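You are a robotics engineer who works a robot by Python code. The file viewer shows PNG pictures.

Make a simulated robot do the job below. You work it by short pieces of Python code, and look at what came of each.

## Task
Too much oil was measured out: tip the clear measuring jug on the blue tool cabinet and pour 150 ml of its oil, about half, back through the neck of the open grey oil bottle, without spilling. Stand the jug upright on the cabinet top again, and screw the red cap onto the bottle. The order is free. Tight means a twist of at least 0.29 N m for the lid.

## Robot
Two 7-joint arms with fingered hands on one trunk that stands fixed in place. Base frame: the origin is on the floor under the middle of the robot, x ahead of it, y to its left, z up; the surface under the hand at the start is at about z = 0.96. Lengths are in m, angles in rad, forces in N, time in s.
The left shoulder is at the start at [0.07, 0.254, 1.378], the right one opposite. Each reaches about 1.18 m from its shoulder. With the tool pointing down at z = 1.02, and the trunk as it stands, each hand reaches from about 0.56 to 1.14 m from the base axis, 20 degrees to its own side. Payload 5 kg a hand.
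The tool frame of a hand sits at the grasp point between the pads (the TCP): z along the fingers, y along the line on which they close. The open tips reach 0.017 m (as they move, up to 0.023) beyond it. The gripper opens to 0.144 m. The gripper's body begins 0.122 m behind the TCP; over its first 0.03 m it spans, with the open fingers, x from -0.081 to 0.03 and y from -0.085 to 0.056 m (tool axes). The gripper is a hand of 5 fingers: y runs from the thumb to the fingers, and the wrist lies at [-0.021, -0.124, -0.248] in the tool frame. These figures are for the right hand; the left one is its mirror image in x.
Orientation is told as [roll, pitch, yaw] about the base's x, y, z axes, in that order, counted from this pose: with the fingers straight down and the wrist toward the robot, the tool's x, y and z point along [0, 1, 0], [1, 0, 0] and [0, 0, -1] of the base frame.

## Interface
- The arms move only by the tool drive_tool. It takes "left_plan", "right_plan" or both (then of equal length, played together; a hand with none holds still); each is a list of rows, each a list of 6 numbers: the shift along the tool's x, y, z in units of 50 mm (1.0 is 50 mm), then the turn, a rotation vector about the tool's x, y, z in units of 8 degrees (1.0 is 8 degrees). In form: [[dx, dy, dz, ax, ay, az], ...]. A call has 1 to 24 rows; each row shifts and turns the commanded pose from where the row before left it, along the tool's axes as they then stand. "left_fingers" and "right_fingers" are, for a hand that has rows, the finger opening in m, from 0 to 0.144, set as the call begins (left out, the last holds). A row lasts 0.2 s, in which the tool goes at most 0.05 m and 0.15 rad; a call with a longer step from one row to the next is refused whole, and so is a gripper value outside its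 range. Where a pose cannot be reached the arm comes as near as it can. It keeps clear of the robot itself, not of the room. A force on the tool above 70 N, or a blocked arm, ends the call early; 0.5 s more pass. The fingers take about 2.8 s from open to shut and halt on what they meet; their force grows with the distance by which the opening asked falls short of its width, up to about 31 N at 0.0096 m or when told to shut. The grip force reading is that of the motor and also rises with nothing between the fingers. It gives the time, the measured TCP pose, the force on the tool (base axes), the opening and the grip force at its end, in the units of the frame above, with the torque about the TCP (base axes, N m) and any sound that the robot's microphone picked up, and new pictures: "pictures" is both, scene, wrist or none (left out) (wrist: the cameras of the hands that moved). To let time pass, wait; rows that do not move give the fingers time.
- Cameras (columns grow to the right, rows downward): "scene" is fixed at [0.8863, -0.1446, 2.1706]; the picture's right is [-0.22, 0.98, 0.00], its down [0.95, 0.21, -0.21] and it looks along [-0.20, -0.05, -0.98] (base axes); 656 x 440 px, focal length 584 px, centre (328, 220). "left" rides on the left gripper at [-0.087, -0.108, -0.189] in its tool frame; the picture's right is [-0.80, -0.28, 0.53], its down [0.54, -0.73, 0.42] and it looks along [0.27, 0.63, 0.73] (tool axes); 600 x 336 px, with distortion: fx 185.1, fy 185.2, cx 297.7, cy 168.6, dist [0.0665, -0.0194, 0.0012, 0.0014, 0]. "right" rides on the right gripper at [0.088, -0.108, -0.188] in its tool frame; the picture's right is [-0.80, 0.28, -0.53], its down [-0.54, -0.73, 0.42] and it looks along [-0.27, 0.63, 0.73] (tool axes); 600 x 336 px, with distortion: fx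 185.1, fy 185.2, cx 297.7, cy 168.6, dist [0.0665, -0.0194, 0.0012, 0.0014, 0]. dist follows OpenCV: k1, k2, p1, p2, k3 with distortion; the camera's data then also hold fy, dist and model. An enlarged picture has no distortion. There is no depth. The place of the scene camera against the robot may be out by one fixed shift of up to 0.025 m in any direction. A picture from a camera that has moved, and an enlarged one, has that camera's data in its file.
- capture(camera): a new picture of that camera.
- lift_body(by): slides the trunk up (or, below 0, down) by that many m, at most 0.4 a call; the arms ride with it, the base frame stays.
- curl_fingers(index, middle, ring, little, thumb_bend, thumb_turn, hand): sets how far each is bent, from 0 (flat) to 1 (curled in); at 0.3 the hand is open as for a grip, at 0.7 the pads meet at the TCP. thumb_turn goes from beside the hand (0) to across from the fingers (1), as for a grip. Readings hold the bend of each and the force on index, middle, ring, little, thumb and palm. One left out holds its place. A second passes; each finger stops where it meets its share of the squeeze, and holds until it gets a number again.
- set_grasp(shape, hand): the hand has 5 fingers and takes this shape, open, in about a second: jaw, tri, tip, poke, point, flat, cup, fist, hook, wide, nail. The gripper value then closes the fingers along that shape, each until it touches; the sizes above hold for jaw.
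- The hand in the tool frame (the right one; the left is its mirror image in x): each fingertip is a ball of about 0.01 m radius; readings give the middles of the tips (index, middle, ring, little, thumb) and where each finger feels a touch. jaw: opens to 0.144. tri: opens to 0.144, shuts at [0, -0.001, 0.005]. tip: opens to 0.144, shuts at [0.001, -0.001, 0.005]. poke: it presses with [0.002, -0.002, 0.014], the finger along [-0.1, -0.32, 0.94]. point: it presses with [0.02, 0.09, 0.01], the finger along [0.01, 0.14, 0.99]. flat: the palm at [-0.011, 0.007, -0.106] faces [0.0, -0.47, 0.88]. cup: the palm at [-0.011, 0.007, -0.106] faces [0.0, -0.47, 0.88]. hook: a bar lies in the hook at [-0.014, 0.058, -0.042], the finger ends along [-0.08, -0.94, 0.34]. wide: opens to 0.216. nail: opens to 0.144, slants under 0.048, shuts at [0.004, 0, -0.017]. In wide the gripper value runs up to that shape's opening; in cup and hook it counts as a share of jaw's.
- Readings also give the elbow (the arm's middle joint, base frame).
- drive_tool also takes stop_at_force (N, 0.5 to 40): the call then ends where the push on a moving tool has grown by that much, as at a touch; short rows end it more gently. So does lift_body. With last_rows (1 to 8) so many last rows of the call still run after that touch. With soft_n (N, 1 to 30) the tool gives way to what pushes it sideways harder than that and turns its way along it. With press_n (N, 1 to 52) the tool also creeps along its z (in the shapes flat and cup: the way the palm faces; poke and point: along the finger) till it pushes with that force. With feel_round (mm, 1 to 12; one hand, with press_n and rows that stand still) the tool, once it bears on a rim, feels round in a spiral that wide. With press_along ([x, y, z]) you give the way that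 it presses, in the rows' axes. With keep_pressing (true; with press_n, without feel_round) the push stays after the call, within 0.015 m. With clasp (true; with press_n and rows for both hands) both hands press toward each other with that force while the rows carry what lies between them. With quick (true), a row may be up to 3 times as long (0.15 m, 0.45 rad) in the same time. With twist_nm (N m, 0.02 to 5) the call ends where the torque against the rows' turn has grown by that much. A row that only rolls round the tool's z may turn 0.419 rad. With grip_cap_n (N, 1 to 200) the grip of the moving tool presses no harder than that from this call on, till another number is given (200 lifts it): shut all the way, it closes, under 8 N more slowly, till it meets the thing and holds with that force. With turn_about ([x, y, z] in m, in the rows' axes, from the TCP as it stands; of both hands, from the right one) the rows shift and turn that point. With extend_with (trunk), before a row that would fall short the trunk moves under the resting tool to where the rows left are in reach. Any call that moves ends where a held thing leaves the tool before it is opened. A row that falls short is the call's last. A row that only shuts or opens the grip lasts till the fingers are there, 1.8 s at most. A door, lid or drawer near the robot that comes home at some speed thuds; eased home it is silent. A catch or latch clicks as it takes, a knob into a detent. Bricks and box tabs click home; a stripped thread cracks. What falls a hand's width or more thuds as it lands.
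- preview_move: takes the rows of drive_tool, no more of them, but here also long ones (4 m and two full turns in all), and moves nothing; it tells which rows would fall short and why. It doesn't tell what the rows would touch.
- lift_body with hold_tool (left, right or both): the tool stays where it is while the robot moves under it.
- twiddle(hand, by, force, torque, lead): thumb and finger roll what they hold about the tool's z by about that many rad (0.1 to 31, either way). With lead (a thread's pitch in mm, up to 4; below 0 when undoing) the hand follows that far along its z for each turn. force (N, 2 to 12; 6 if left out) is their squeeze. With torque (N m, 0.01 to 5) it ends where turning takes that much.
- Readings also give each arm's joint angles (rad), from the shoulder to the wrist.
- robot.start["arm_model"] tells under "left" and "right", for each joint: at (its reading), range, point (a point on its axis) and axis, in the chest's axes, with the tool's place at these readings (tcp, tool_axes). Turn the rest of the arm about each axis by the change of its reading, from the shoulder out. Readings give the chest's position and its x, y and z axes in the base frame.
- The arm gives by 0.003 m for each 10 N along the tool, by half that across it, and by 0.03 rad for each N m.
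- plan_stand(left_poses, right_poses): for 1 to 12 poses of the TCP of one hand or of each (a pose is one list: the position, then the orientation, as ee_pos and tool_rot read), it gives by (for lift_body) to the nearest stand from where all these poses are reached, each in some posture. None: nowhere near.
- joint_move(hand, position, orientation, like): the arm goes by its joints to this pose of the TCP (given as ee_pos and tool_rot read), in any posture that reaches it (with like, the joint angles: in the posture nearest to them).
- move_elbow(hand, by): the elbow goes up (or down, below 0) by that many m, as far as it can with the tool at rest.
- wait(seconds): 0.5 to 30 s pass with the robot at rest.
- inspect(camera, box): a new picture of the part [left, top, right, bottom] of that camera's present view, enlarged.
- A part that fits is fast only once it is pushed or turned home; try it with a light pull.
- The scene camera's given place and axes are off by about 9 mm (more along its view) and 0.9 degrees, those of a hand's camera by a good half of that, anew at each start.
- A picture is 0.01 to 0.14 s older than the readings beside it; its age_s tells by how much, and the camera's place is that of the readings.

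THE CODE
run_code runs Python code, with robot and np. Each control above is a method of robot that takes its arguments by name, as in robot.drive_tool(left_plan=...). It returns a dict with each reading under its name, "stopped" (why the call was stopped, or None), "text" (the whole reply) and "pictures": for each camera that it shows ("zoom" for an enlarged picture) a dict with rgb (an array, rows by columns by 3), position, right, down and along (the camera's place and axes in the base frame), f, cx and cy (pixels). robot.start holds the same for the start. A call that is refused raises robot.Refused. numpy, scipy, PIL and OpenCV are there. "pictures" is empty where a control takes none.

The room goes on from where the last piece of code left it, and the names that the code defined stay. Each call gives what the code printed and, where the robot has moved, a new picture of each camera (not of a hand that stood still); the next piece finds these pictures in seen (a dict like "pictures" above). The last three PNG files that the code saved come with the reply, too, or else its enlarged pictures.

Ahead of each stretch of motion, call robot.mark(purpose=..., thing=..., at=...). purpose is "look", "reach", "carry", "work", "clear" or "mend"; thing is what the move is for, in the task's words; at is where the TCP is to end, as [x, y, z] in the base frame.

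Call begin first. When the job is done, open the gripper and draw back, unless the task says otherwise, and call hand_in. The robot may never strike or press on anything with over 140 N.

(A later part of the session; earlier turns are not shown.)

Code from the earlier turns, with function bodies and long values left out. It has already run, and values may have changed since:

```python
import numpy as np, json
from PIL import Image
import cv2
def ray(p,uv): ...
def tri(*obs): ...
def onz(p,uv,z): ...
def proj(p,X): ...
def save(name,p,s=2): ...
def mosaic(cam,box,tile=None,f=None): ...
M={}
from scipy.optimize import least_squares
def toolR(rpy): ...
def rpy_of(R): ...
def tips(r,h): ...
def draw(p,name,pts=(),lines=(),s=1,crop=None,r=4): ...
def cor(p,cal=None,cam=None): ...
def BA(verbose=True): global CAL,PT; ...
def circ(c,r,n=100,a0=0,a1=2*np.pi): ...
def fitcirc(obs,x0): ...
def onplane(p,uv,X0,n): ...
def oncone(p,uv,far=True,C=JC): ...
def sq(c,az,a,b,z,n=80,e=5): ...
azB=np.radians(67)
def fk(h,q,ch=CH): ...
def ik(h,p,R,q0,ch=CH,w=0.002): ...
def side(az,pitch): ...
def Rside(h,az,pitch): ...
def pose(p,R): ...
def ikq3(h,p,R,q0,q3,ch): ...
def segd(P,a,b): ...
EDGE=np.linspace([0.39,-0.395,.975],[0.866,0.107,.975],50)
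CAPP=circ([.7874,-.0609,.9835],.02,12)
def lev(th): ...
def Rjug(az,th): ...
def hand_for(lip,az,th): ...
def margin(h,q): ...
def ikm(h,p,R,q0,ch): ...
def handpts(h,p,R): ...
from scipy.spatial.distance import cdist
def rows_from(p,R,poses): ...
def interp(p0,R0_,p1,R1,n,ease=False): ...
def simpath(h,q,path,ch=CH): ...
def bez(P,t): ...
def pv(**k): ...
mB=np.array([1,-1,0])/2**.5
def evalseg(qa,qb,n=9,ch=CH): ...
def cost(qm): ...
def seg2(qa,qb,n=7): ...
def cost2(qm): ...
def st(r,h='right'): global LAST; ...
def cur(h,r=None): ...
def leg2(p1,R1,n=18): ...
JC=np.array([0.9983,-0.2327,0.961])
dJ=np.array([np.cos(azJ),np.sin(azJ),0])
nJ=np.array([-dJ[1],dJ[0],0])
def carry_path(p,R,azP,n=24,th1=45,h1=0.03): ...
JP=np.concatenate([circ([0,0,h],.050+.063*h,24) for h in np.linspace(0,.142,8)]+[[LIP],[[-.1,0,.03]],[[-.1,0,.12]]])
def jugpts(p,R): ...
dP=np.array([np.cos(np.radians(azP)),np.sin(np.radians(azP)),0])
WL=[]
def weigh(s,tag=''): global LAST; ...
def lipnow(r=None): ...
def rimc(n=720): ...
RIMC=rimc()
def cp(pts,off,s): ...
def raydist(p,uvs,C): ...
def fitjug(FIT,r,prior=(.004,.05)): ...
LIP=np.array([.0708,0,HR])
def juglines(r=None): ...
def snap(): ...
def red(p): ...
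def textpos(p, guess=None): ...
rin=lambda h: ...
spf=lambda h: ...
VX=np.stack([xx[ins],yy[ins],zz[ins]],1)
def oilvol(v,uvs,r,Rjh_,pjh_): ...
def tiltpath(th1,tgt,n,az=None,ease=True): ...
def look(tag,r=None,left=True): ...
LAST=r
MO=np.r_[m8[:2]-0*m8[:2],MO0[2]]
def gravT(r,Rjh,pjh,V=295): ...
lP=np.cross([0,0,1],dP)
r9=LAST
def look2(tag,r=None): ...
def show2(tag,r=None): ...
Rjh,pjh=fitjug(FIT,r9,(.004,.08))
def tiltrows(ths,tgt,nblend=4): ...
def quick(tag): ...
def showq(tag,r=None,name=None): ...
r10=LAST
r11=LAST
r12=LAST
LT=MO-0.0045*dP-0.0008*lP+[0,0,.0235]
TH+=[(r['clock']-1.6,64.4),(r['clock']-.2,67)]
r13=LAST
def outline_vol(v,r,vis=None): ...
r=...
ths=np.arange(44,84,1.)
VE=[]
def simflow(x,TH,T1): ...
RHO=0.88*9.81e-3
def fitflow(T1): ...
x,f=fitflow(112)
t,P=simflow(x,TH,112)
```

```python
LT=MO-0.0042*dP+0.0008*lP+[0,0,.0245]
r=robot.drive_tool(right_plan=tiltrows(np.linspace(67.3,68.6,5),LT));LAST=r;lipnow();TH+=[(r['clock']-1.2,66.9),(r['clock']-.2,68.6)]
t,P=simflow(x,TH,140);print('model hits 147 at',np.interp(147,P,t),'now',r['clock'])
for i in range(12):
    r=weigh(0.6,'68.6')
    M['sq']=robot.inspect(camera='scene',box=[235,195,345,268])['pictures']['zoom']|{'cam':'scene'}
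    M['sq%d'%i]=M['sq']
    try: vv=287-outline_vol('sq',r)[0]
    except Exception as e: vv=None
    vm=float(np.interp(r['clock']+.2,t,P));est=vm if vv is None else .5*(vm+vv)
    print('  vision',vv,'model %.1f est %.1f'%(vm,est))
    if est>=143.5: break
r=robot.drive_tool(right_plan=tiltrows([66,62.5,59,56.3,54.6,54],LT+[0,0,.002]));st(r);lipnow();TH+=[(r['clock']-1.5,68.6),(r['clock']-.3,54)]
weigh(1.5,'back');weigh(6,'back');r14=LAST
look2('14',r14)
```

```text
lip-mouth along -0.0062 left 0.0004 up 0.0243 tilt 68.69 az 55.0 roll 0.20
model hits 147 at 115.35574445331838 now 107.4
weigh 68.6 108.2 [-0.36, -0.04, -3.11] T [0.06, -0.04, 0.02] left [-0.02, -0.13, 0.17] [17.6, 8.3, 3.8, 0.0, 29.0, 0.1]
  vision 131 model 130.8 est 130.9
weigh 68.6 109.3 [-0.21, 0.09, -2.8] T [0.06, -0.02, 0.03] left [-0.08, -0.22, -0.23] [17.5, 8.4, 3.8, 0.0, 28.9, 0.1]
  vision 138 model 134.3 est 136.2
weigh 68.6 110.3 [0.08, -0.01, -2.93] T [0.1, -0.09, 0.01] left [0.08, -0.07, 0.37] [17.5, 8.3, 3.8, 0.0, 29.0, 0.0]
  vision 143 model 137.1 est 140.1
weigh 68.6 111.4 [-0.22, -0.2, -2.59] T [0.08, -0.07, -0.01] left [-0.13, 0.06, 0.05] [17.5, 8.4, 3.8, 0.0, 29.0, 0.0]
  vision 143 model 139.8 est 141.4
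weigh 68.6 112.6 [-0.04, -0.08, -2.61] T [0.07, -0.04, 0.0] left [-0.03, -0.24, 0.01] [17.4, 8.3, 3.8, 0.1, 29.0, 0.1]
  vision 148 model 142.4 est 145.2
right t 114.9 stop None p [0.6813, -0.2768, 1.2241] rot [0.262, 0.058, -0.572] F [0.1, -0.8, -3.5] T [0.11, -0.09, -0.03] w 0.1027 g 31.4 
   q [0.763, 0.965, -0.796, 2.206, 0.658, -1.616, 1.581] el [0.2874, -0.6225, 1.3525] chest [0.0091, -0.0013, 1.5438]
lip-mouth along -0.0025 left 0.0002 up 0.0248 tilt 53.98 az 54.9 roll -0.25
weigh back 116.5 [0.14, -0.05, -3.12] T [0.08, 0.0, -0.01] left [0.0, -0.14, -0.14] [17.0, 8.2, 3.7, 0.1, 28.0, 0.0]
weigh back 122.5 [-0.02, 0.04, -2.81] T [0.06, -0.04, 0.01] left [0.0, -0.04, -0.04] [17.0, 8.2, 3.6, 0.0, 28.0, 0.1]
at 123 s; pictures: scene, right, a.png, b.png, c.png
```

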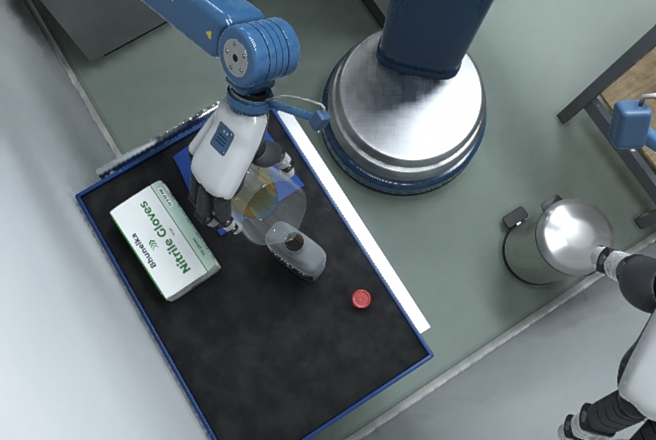

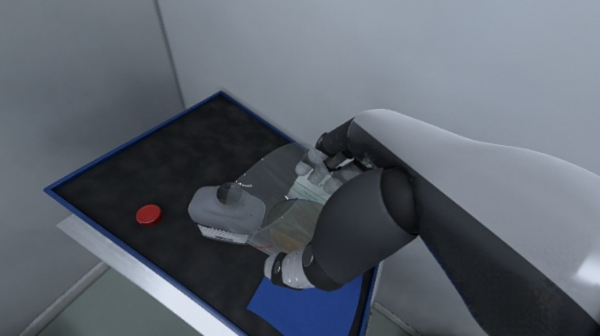

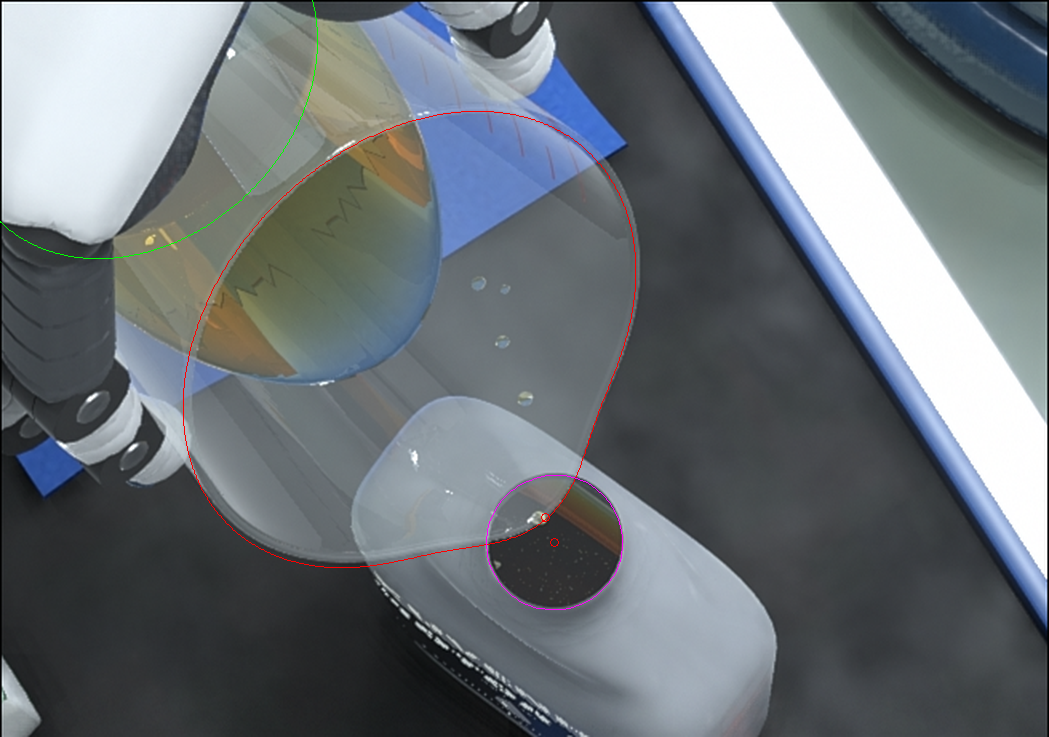

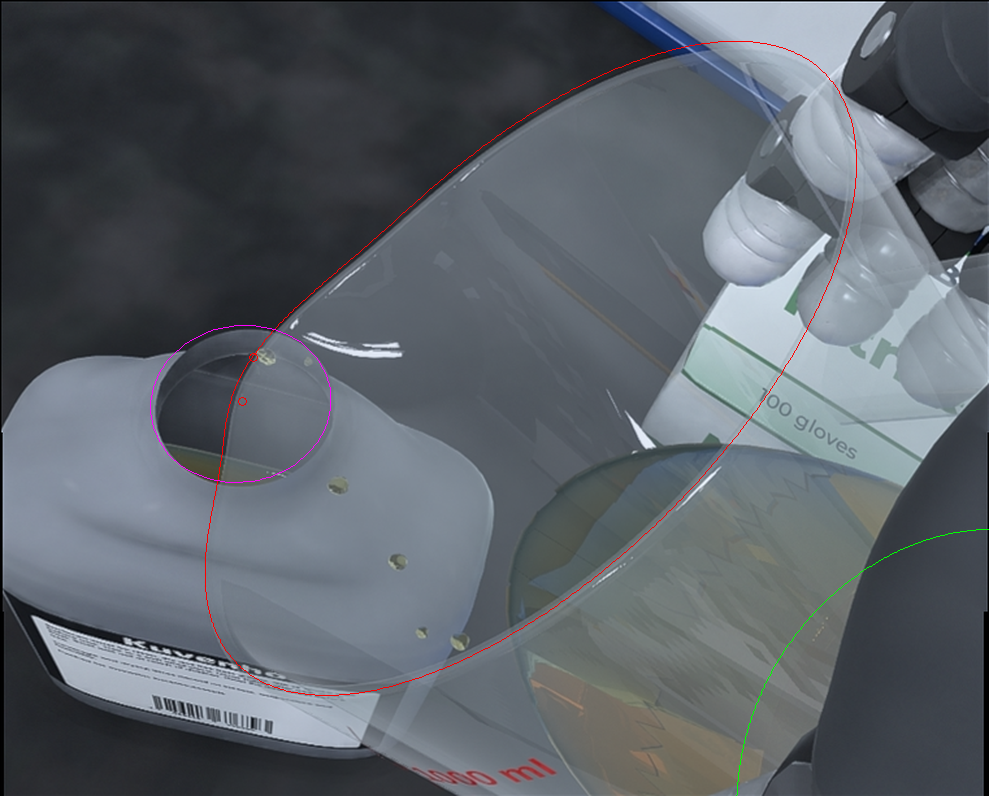

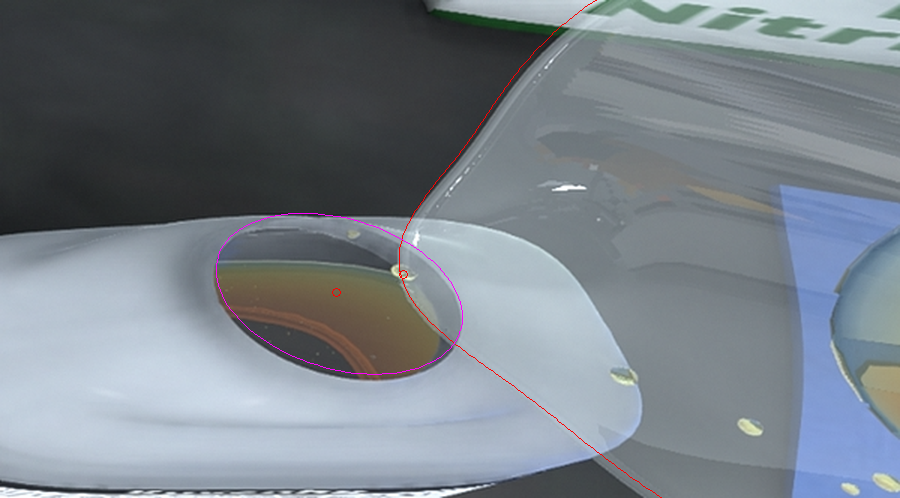

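```python
FIT=[('r14',RIMC,cp([(212,560),(225,470),(235,400),(258,358),(300,312),(400,220),(490,147),(600,80),(720,46),(800,64),(700,493),(610,578),(480,657),(380,686),(290,688),(230,660),(210,610)],(0,0),1.3)),
('s14',RIMC,cp([(250,540),(330,563),(420,552),(490,541),(530,527),(556,505),(578,465),(620,360),(640,275),(615,180),(550,125),(470,109),(345,143),(250,220),(195,320)],(0,0),1.6)),
('l14',RIMC,cp([(400,262),(412,222),(458,165),(512,90),(572,28),(430,325),(555,415),(630,485)],(0,0),1.5))]
Rjh9,pjh9=Rjh.copy(),pjh.copy()
Rjh,pjh=fitjug(FIT,r14,(.004,.08));lipnow(r14)
print(oilvol('s14',cp([(441,250),(428,320),(385,365),(320,385),(250,378),(180,352),(425,130),(400,75)],(0,0),1.6),r14,Rjh,pjh))
weigh(8,'back')
B=[w for w in WL if w[1]=='back'];Fb=-sum(w[2]*w[3][2] for w in B)/sum(w[2] for w in B)
A=[w for w in WL if w[1] in('45','free')];Fa=-sum(w[2]*w[3][2] for w in A)/sum(w[2] for w in A)
print(Fa,Fb,[(rho,round((Fa-Fb)/9.81/rho*1000)) for rho in (.87,.92)])
```

```text
shift [-0.0001  0.0008 -0.0008] rot deg [ 0.54 -0.35 -0.2 ] res mm [-0.8 -0.5 -0.2 -0.4 -0.5  0.4  0.3  0.6  0.5 -0.6  0.1  0.3 -0.1 -0.8
 -0.7  0.3 -0.1  0.1 -0.2 -0.2 -0.1 -0.1 -0.1 -0.2  0.4  1.   0.5 -0.2
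 -0.2  0.4  0.7  0.1  0.4  0.3 -0.1  0.  -0.2  0.8 -0.1  1.4]
lip-mouth along -0.0031 left 0.0005 up 0.0248 tilt 53.64 az 54.4 roll 0.13
(np.float64(1.1742755639883737), 154, array([-0.3,  0.2, -0.3, -0.7, -0.9, -1. ,  1.6,  2.1]))
weigh back 130.6 [0.01, -0.01, -3.0] T [0.09, -0.06, 0.02] left [-0.01, -0.07, 0.03] [15.5, 8.5, 3.9, 0.0, 27.2, 0.0]
4.27 2.938064516129032 [(0.87, 156), (0.92, 148)]
at 131 s; pictures: scene
```

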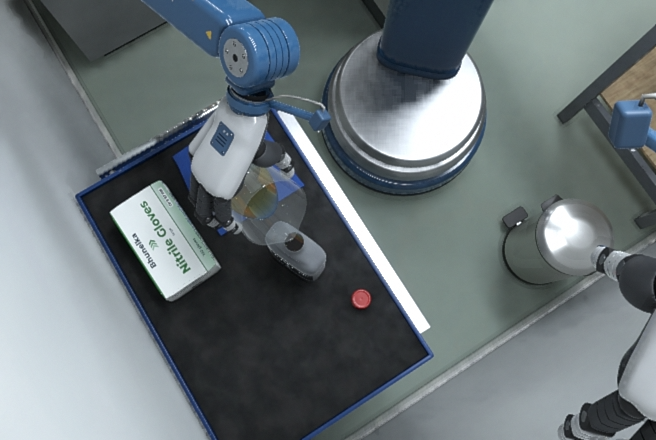

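```python
def oil_outline(r,Rjh_,pjh_,V):
    p,R=cur('right',r);Rj=R@Rjh_.T;o=p-Rj@pjh_;hh=VX@Rj[2];lv=np.partition(hh,V*1000)[V*1000]
    out=[]
    for a in np.linspace(-np.pi,np.pi,240):
        e=np.array([np.cos(a),np.sin(a),0]);k=Rj[2]@e
        h=(lv-0.0476*k)/(Rj[2,2]+0.066*k)
        if h>=.003: out.append(o+Rj@(e*rin(h)+[0,0,h]))
    return np.array(out)
def pair(tags,rs,poses,Vs,cam,crop,s,name):
    ims=[draw(cor(M[cam+t]),None,lines=[oil_outline(r,*po,V) for V in vs],crop=crop,s=s) for t,r,po,vs in zip(tags,rs,poses,Vs)]
    W=Image.new('RGB',(sum(i.width for i in ims),ims[0].height));x0=0
    for i in ims: W.paste(i,(x0,0));x0+=i.width
    W.save(name)
args=(['9','14'],[r9,r14],[(Rjh9,pjh9),(Rjh,pjh)],[(275,295,315),(125,145,165)])
pair(*args,'s',(40,0,330,290),3.2,'a.png');pair(*args,'r',(330,270,740,610),2.3,'b.png');pair(*args,'l',(440,60,600,332),3.5,'c.png')
```

```text
at 131 s; pictures: a.png, b.png, c.png
```

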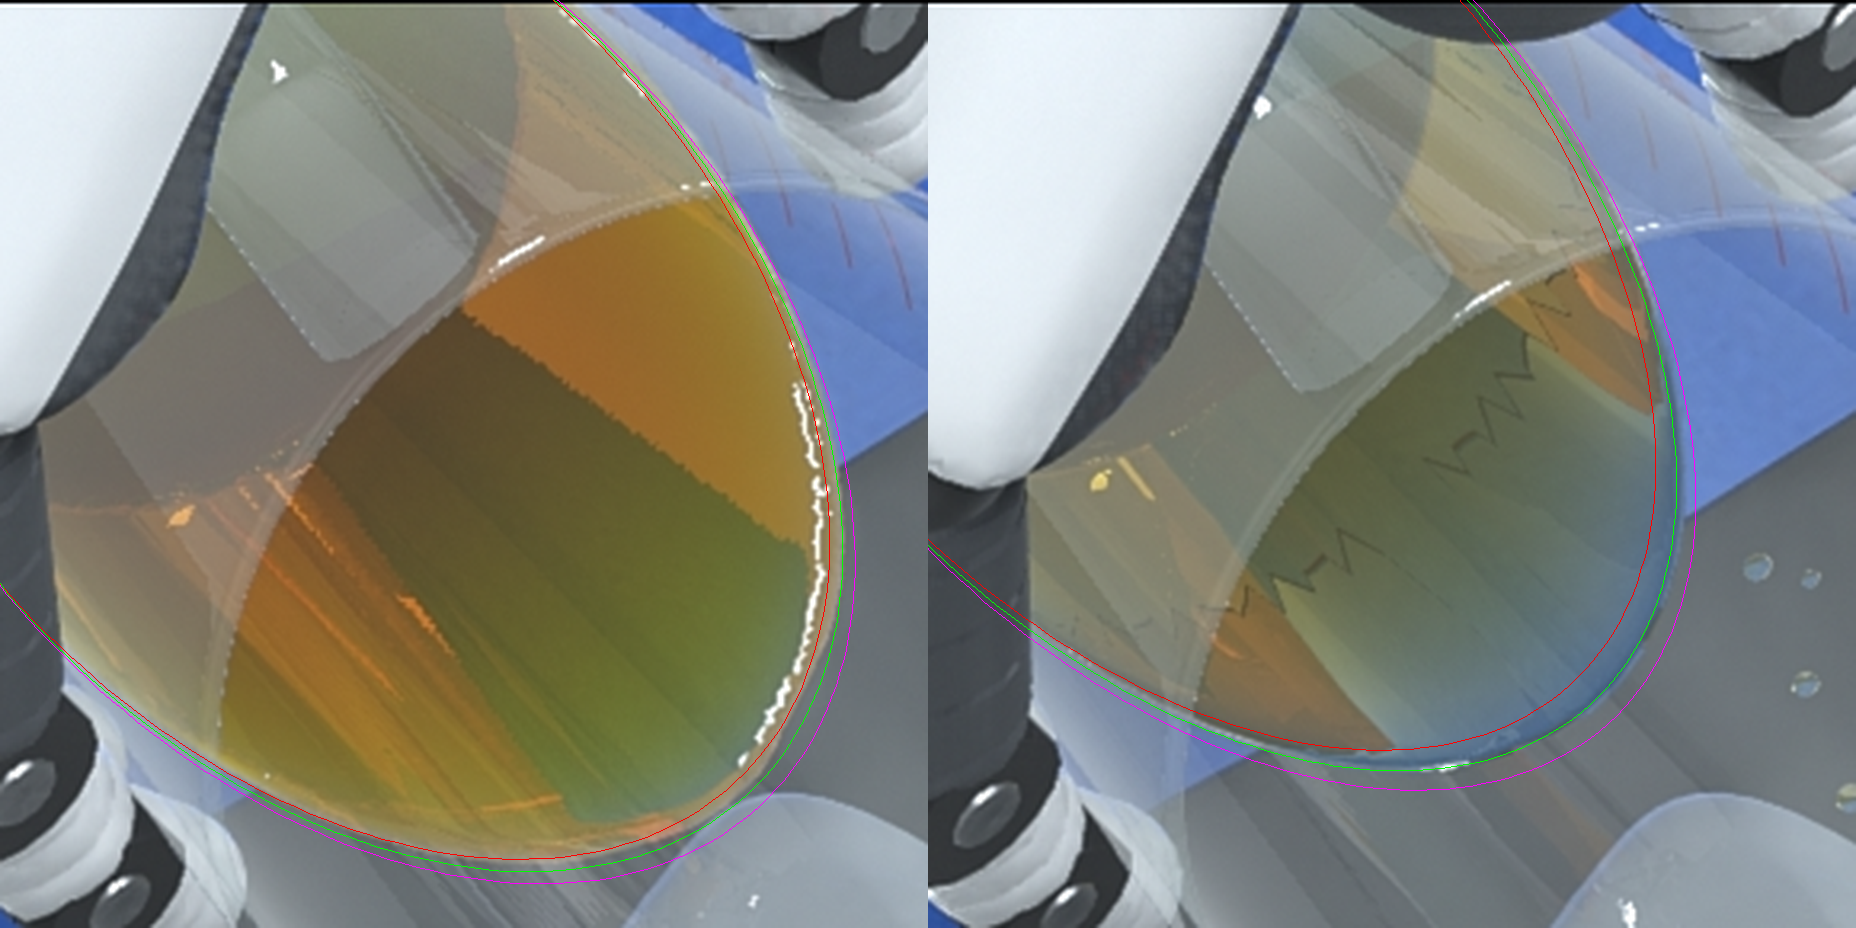

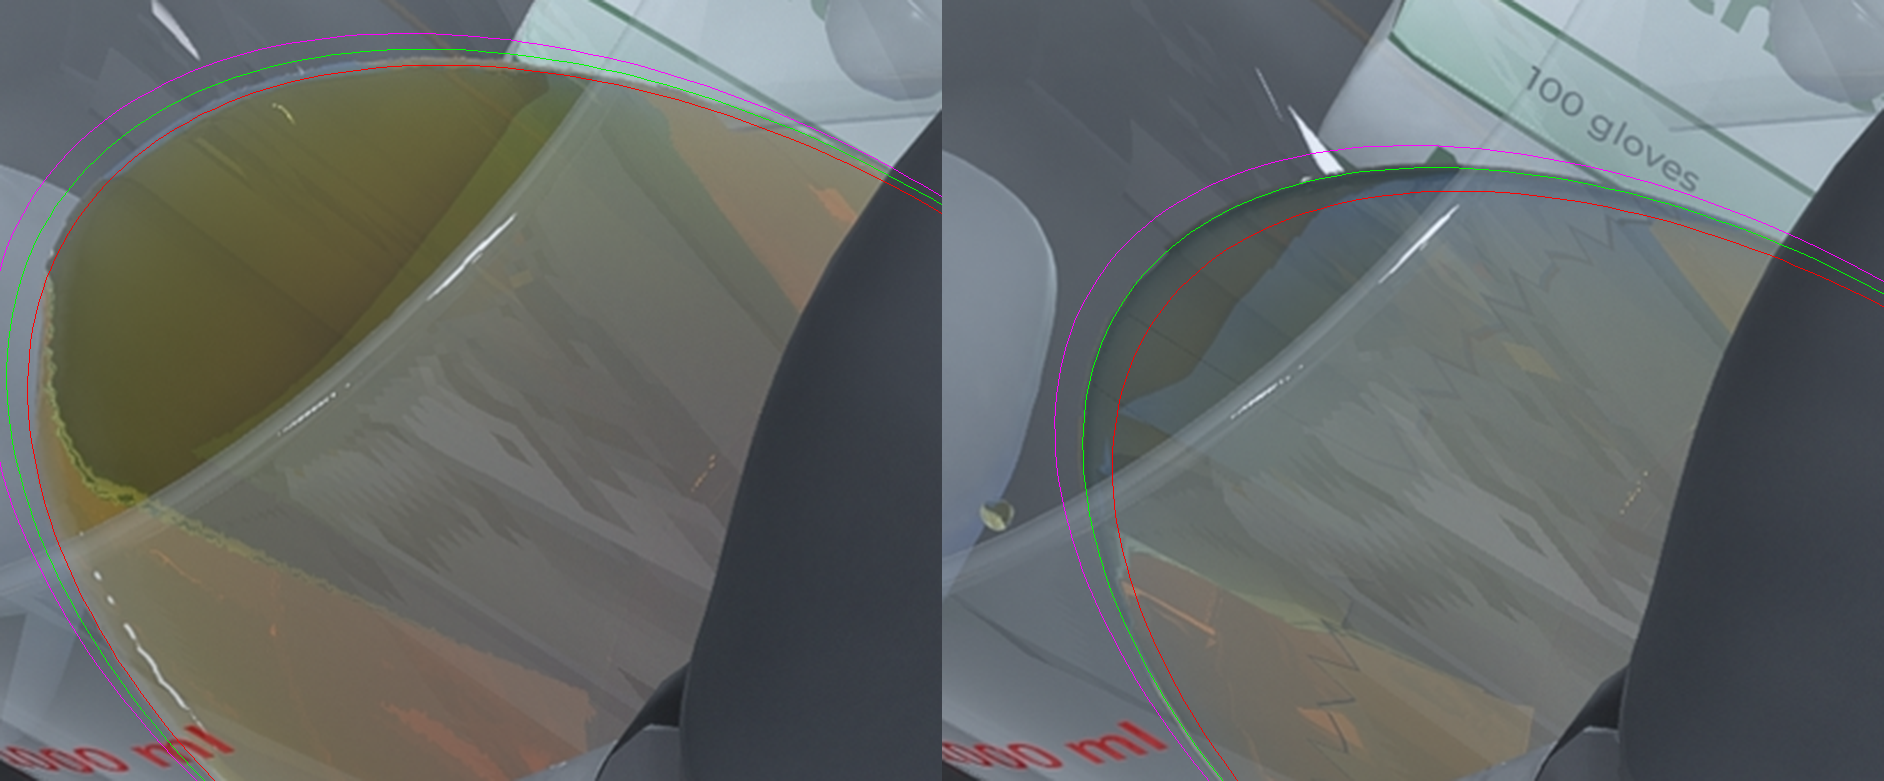

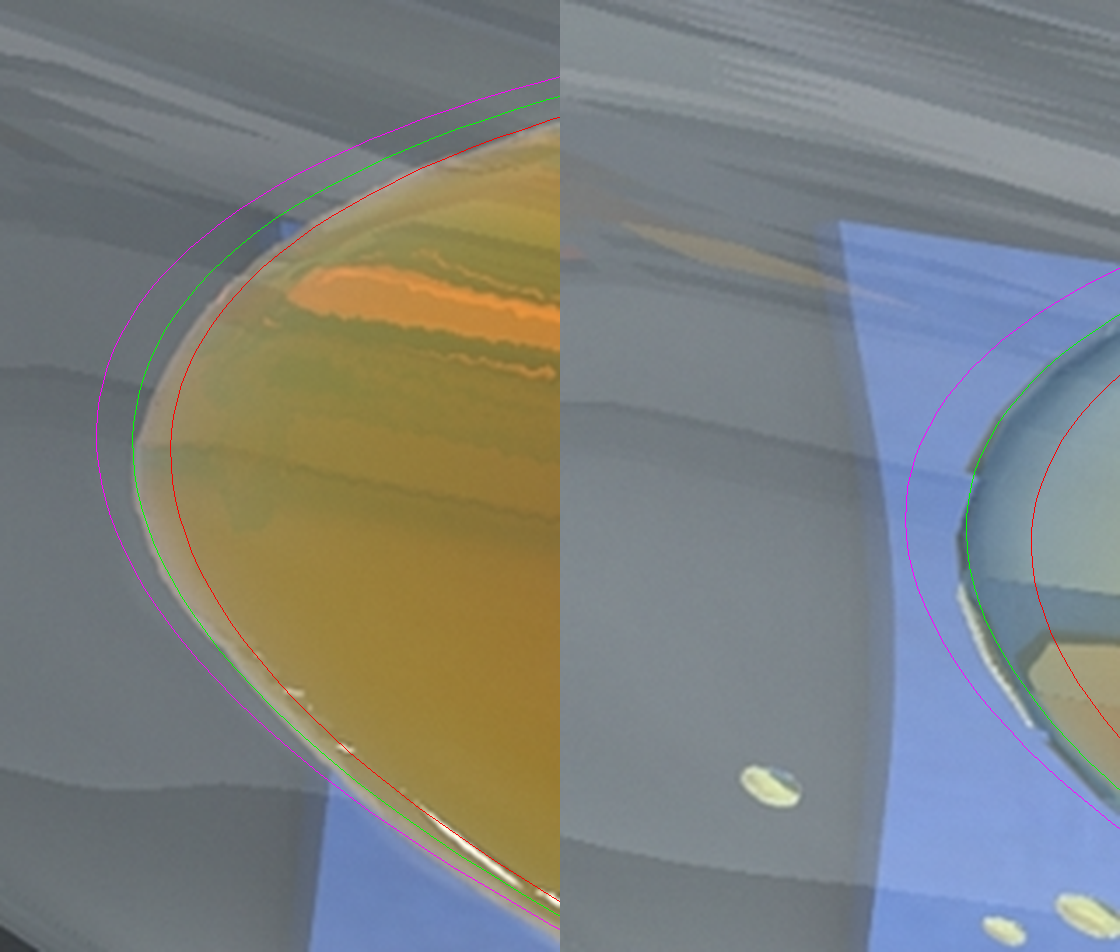

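```python
BOT=np.concatenate([sq(MO,azB,.057,.029,z,40) for z in np.arange(.97,1.116,.015)]+[sq(MO,azB,.04,.022,1.135,20,3),circ(MO-[0,0,.015],.022,12),circ(MO,.017,12),circ(MO+[0,0,.018],.019,12)])
JD=np.array([0.990,-0.228,0.9615]);azD=-33;upD=0.26
def back_path(n=24):
    p,R=cur('right');Rj=R@Rjh.T;C=np.array([0,0,.09]);c0=p+Rj@(C-pjh);c1=JD+[0,0,.09+upD]
    th0=np.degrees(np.arctan2(-Rj[2,0],Rj[2,2]));az0=np.degrees(np.arctan2(-Rj[0,1],Rj[1,1]));out=[]
    for k in range(1,n+1):
        t=k/n;s=0.3*t+0.7*(1-np.cos(np.pi*t))/2
        c=bez([c0,c0-0.03*dP+[0.02,0,.10],c1+[-.14,-.07,.035],c1],s);Rk=Rjug(az0+(azD-az0)*np.clip((s-.05)/.95,0,1),th0*np.clip(1-s/.6,0,1)**1.4)
        out.append((c+Rk@(pjh-C),Rk@Rjh))
    return out
path=back_path();rows=rows_from(*cur('right'),path);print(pv(right_plan=rows),np.linalg.norm(np.array(rows)[:,3:],axis=1).max()*8/57.3)
chn=np.array(LAST['chest position'])
Q=simpath('right',np.array(LAST['right_joint angles']),path,chn)
for (q,e),x_ in list(zip(Q,path))[0::2]+[(Q[-1],path[-1])]:
    pts=fk('right',q,chn)[2];print(x_[0].round(2),q.round(2),round(e,3),pts[3].round(2),'jug-bot %.3f hand-bot %.3f wall %.3f'%(cdist(jugpts(*x_),BOT).min(),cdist(handpts('right',*x_),BOT).min(),1.0-max((jugpts(*x_)@mB).max(),(handpts('right',*x_)@mB).max())))
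pts=fk('right',Q[-1][0],chn-[0,0,upD])[2];print('down: el',pts[3].round(3),'bot %.3f edge %.3f cap %.3f'%tuple(segd(P,pts[3],pts[5]) for P in (BOT,EDGE,CAPP)))
```

```text
every row is in reach 0.12352321786599474
[ 0.68 -0.28  1.23] [ 0.75  0.98 -0.78  2.19  0.66 -1.57  1.58] 0.0 [ 0.28 -0.63  1.35] jug-bot 0.015 hand-bot 0.097 wall 0.229
[ 0.68 -0.28  1.24] [ 0.7   1.03 -0.73  2.22  0.67 -1.47  1.64] 0.0 [ 0.26 -0.64  1.36] jug-bot 0.031 hand-bot 0.108 wall 0.226
[ 0.69 -0.29  1.26] [ 0.63  1.05 -0.67  2.26  0.61 -1.42  1.81] 0.0 [ 0.24 -0.65  1.36] jug-bot 0.044 hand-bot 0.117 wall 0.225
[ 0.7  -0.29  1.28] [ 0.56  1.04 -0.62  2.3   0.46 -1.39  2.01] 0.0 [ 0.23 -0.65  1.34] jug-bot 0.048 hand-bot 0.115 wall 0.215
[ 0.73 -0.29  1.3 ] [ 0.51  0.97 -0.6   2.3   0.24 -1.42  2.21] 0.0 [ 0.23 -0.63  1.31] jug-bot 0.036 hand-bot 0.115 wall 0.197
[ 0.76 -0.29  1.31] [ 0.51  0.83 -0.63  2.25 -0.02 -1.5   2.35] 0.0 [ 0.26 -0.59  1.27] jug-bot 0.039 hand-bot 0.125 wall 0.177
[ 0.8  -0.28  1.32] [ 0.56  0.68 -0.69  2.14 -0.27 -1.6   2.45] 0.0 [ 0.3  -0.53  1.24] jug-bot 0.058 hand-bot 0.139 wall 0.158
[ 0.85 -0.28  1.33] [ 0.66  0.52 -0.74  1.96 -0.42 -1.72  2.48] 0.0 [ 0.35 -0.46  1.23] jug-bot 0.083 hand-bot 0.133 wall 0.141
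[ 0.89 -0.26  1.33] [ 0.76  0.38 -0.78  1.74 -0.52 -1.81  2.52] 0.0 [ 0.4  -0.4   1.24] jug-bot 0.095 hand-bot 0.126 wall 0.119
[ 0.93 -0.25  1.32] [ 0.85  0.25 -0.79  1.5  -0.59 -1.86  2.59] 0.0 [ 0.43 -0.34  1.26] jug-bot 0.114 hand-bot 0.130 wall 0.096
[ 0.96 -0.24  1.32] [ 0.93  0.14 -0.79  1.27 -0.63 -1.88  2.67] 0.0 [ 0.46 -0.29  1.28] jug-bot 0.140 hand-bot 0.137 wall 0.081
[ 0.98 -0.23  1.32] [ 0.99  0.05 -0.79  1.08 -0.65 -1.87  2.73] 0.0 [ 0.48 -0.25  1.31] jug-bot 0.162 hand-bot 0.145 wall 0.071
[ 0.99 -0.22  1.31] [ 1.01  0.03 -0.79  1.01 -0.65 -1.87  2.76] 0.0 [ 0.48 -0.24  1.32] jug-bot 0.169 hand-bot 0.149 wall 0.068
down: el [ 0.482 -0.24   1.057] bot 0.065 edge 0.092 cap 0.125
at 131 s; pictures: scene
```

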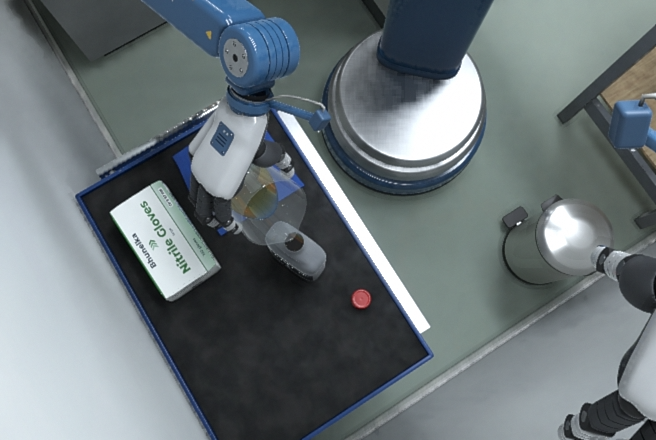

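```python
JD=JC+0.012*nJ-0.004*dJ;JD[2]=0.9615;azD=-38;upD=0.265
JP=np.concatenate([JP,circ([0,0,0],.03,12),[[0,0,0]]])
def back_path(n=24):
    p,R=cur('right');Rj=R@Rjh.T;C=np.array([0,0,.09]);c0=p+Rj@(C-pjh);c1=JD+[0,0,.09+upD]
    th0=np.degrees(np.arctan2(-Rj[2,0],Rj[2,2]));az0=np.degrees(np.arctan2(-Rj[0,1],Rj[1,1]));out=[]
    for k in range(1,n+1):
        t=k/n;s=0.3*t+0.7*(1-np.cos(np.pi*t))/2
        c=bez([c0,c0-0.03*dP+[0.02,0,.13],c1+[-.14,-.07,.04],c1],s);Rk=Rjug(az0+(azD-az0)*np.clip((s-.05)/.95,0,1),th0*np.clip(1-s/.6,0,1)**1.4)
        out.append((c+Rk@(pjh-C),Rk@Rjh))
    return out
path=back_path();rows=rows_from(*cur('right'),path);ok=pv(right_plan=rows);print(ok,[round(cdist(jugpts(*x_),BOT).min(),3) for x_ in path])
assert ok.startswith('every')
robot.mark(purpose='carry',thing='measuring jug',at=[float(v) for v in path[-1][0]-[0,0,upD]])
r=robot.drive_tool(right_plan=rows);st(r);r15=r
p,R=cur('right');Rj=R@Rjh.T;print('jug base',(p-Rj@pjh).round(4),'axis',Rj[:,2].round(4))
pts=fk('right',np.array(r['right_joint angles']),np.array(r['chest position'])-[0,0,upD])[2];print('down: el',pts[3].round(3),'bot %.3f edge %.3f cap %.3f'%tuple(segd(P,pts[3],pts[5]) for P in (BOT,EDGE,CAPP)))
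M['s15']=mosaic('scene',[170,310,330,440]);M['l15']=mosaic('left',[415,55,550,160]);M['r15']=mosaic('right',[205,130,345,270])
def levcirc(r,h):
    p,R=cur('right',r);Rj=R@Rjh.T;return circ(p+Rj@(np.array([0,0,h])-pjh),rin(h))
L,Pp=juglines();L=L[:2]+[levcirc(r,.0228)]
draw(cor(M['s15']),'a.png',lines=L,s=1.5);draw(cor(M['l15']),'b.png',lines=L,s=1.6);draw(cor(M['r15']),'c.png',lines=L,s=1.3)
```

```text
every row is in reach [np.float64(0.016), np.float64(0.025), np.float64(0.034), np.float64(0.044), np.float64(0.05), np.float64(0.054), np.float64(0.053), np.float64(0.047), np.float64(0.041), np.float64(0.045), np.float64(0.053), np.float64(0.061), np.float64(0.071), np.float64(0.082), np.float64(0.095), np.float64(0.101), np.float64(0.107), np.float64(0.117), np.float64(0.13), np.float64(0.145), np.float64(0.159), np.float64(0.172), np.float64(0.182), np.float64(0.19)]
right t 136.4 stop None p [1.0006, -0.2193, 1.3204] rot [1.196, -0.005, -2.153] F [0.0, 0.9, -2.8] T [0.01, -0.02, 0.04] w 0.1028 g 31.3 
   q [1.082, -0.042, -0.771, 0.86, -0.667, -1.902, 2.81] el [0.4961, -0.2106, 1.3454] chest [0.0119, 0.0004, 1.5415]
jug base [ 1.002  -0.2227  1.2281] axis [5.e-04 1.e-04 1.e+00]
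down: el [ 0.498 -0.207  1.08 ] bot 0.073 edge 0.117 cap 0.134
at 136 s; pictures: scene, right, a.png, b.png, c.png
```

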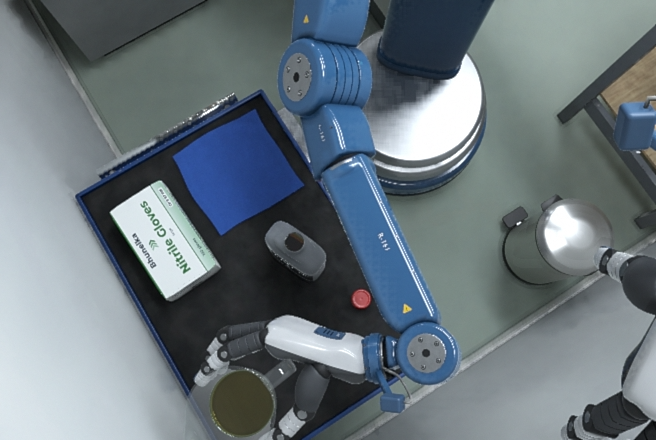

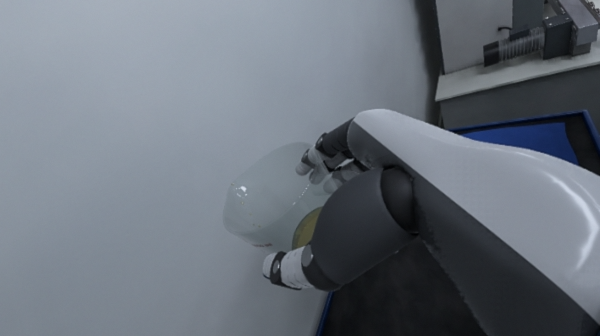

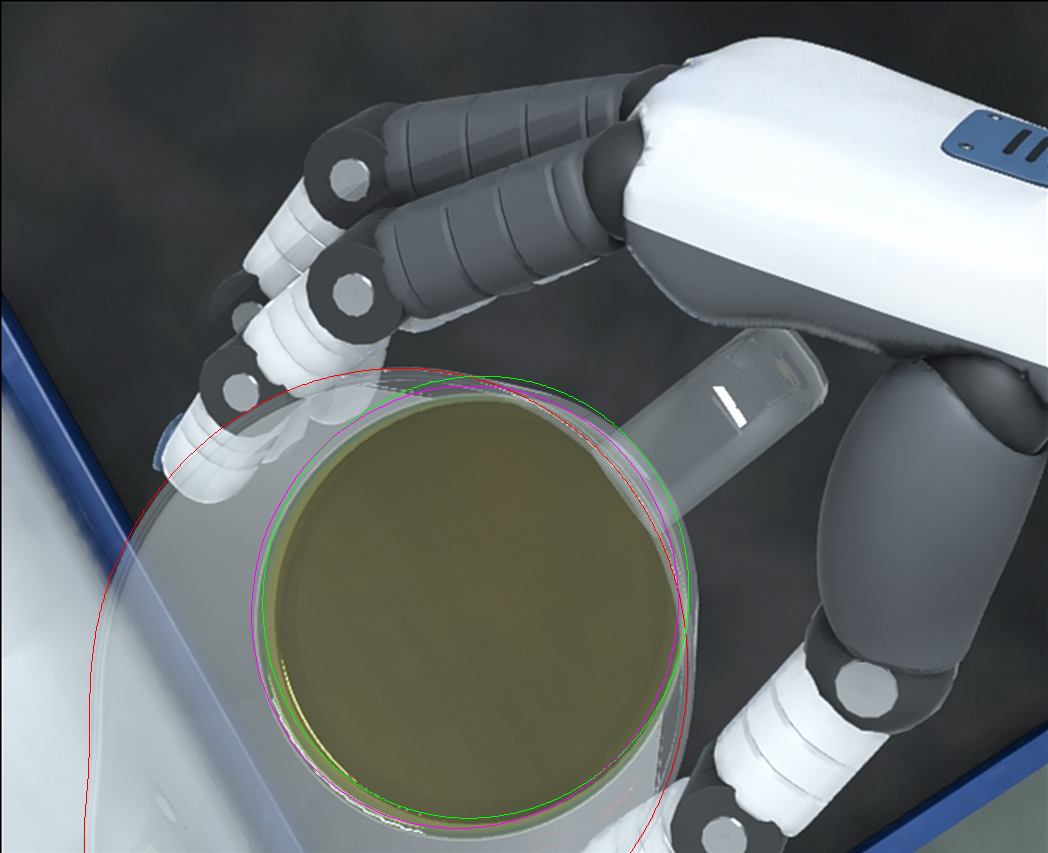

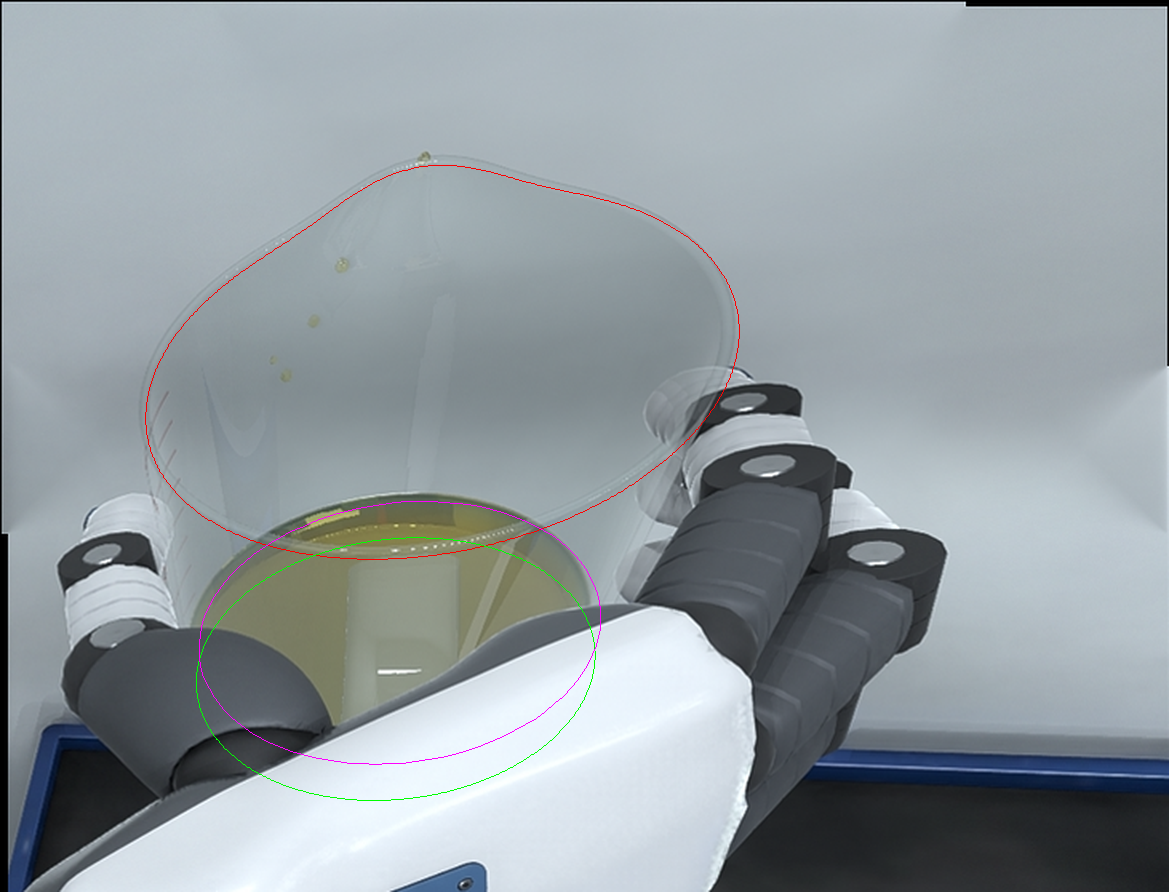

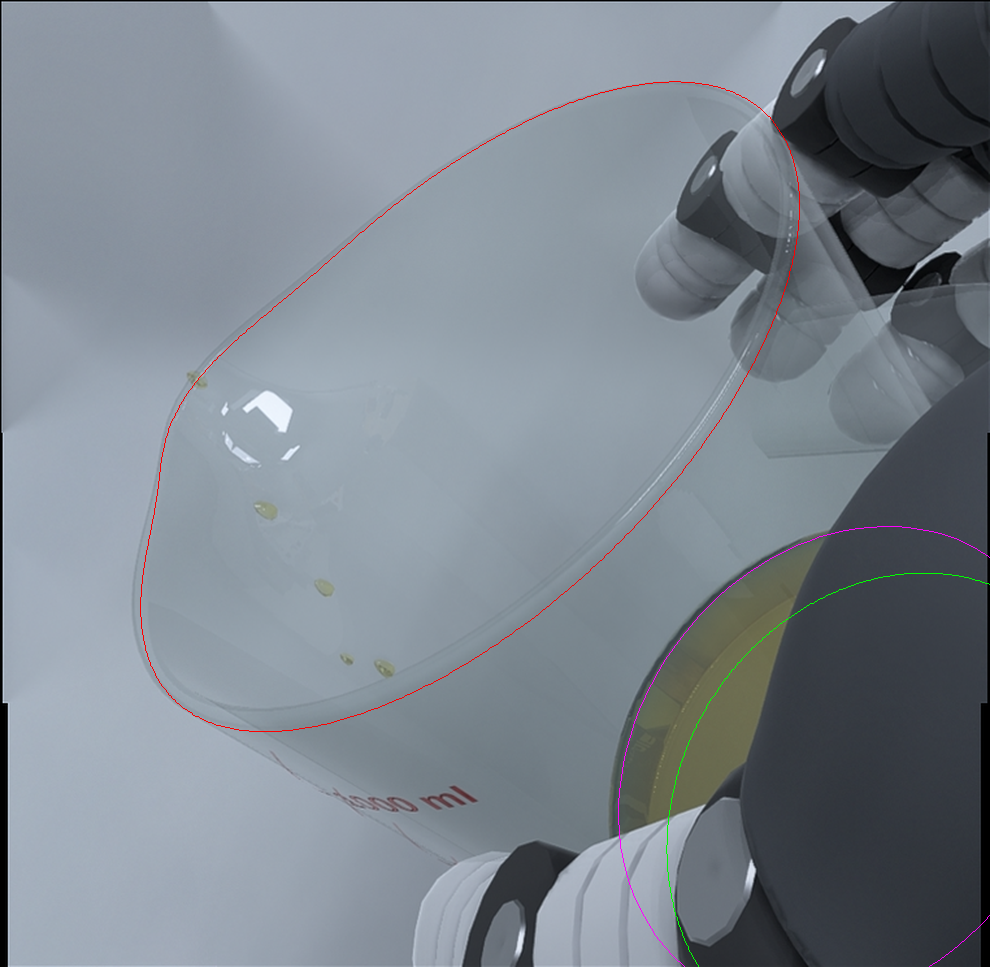

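```python
r=robot.lift_body(by=-0.254);st(r)
p,R=cur('right');Rj=R@Rjh.T;print('jug base',(p-Rj@pjh).round(4))
r=robot.lift_body(by=-0.02,stop_at_force=2.5);st(r)
p,R=cur('right');Rj=R@Rjh.T;print('jug base',(p-Rj@pjh).round(4))
weigh(0.6,'down');r16=LAST
M['s16']=mosaic('scene',[195,300,350,440]);M['l16']=mosaic('left',[405,55,560,175])
L,Pp=juglines();L=L[:2]+[levcirc(r16,.0228)]
draw(cor(M['s16']),'a.png',lines=L,s=1.3);draw(cor(M['l16']),'b.png',lines=L,s=1.3)
```

```text
right t 140.2 stop None p [0.9994, -0.2197, 1.0687] rot [1.201, -0.003, -2.155] F [-0.4, 0.4, -2.8] T [0.01, -0.01, 0.01] w 0.102 g 30.9 
   q [1.087, -0.038, -0.787, 0.855, -0.649, -1.902, 2.826] el [0.495, -0.2085, 1.096] chest [0.0082, 0.0005, 1.2886]
jug base [ 1.0013 -0.2232  0.9764]
right t 141.9 stop the force on the tool changed by as much as was asked; the commanded pose is now the measured one p [1.0005, -0.2191, 1.0517] rot [1.199, -0.005, -2.153] F [-0.7, 0.2, -0.6] T [-0.06, 0.04, 0.01] w 0.1019 g 31.5 
   q [1.091, -0.04, -0.791, 0.85, -0.646, -1.902, 2.826] el [0.4958, -0.2088, 1.0806] chest [0.0094, 0.0004, 1.2745]
jug base [ 1.0022 -0.2226  0.9594]
weigh down 142.6 [0.4, -0.34, -1.02] T [-0.04, 0.01, 0.05] left [0.17, 0.17, 0.07] [17.2, 8.8, 3.6, 0.0, 29.3, 0.0]
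at 143 s; pictures: scene, right, left, a.png, b.png
```

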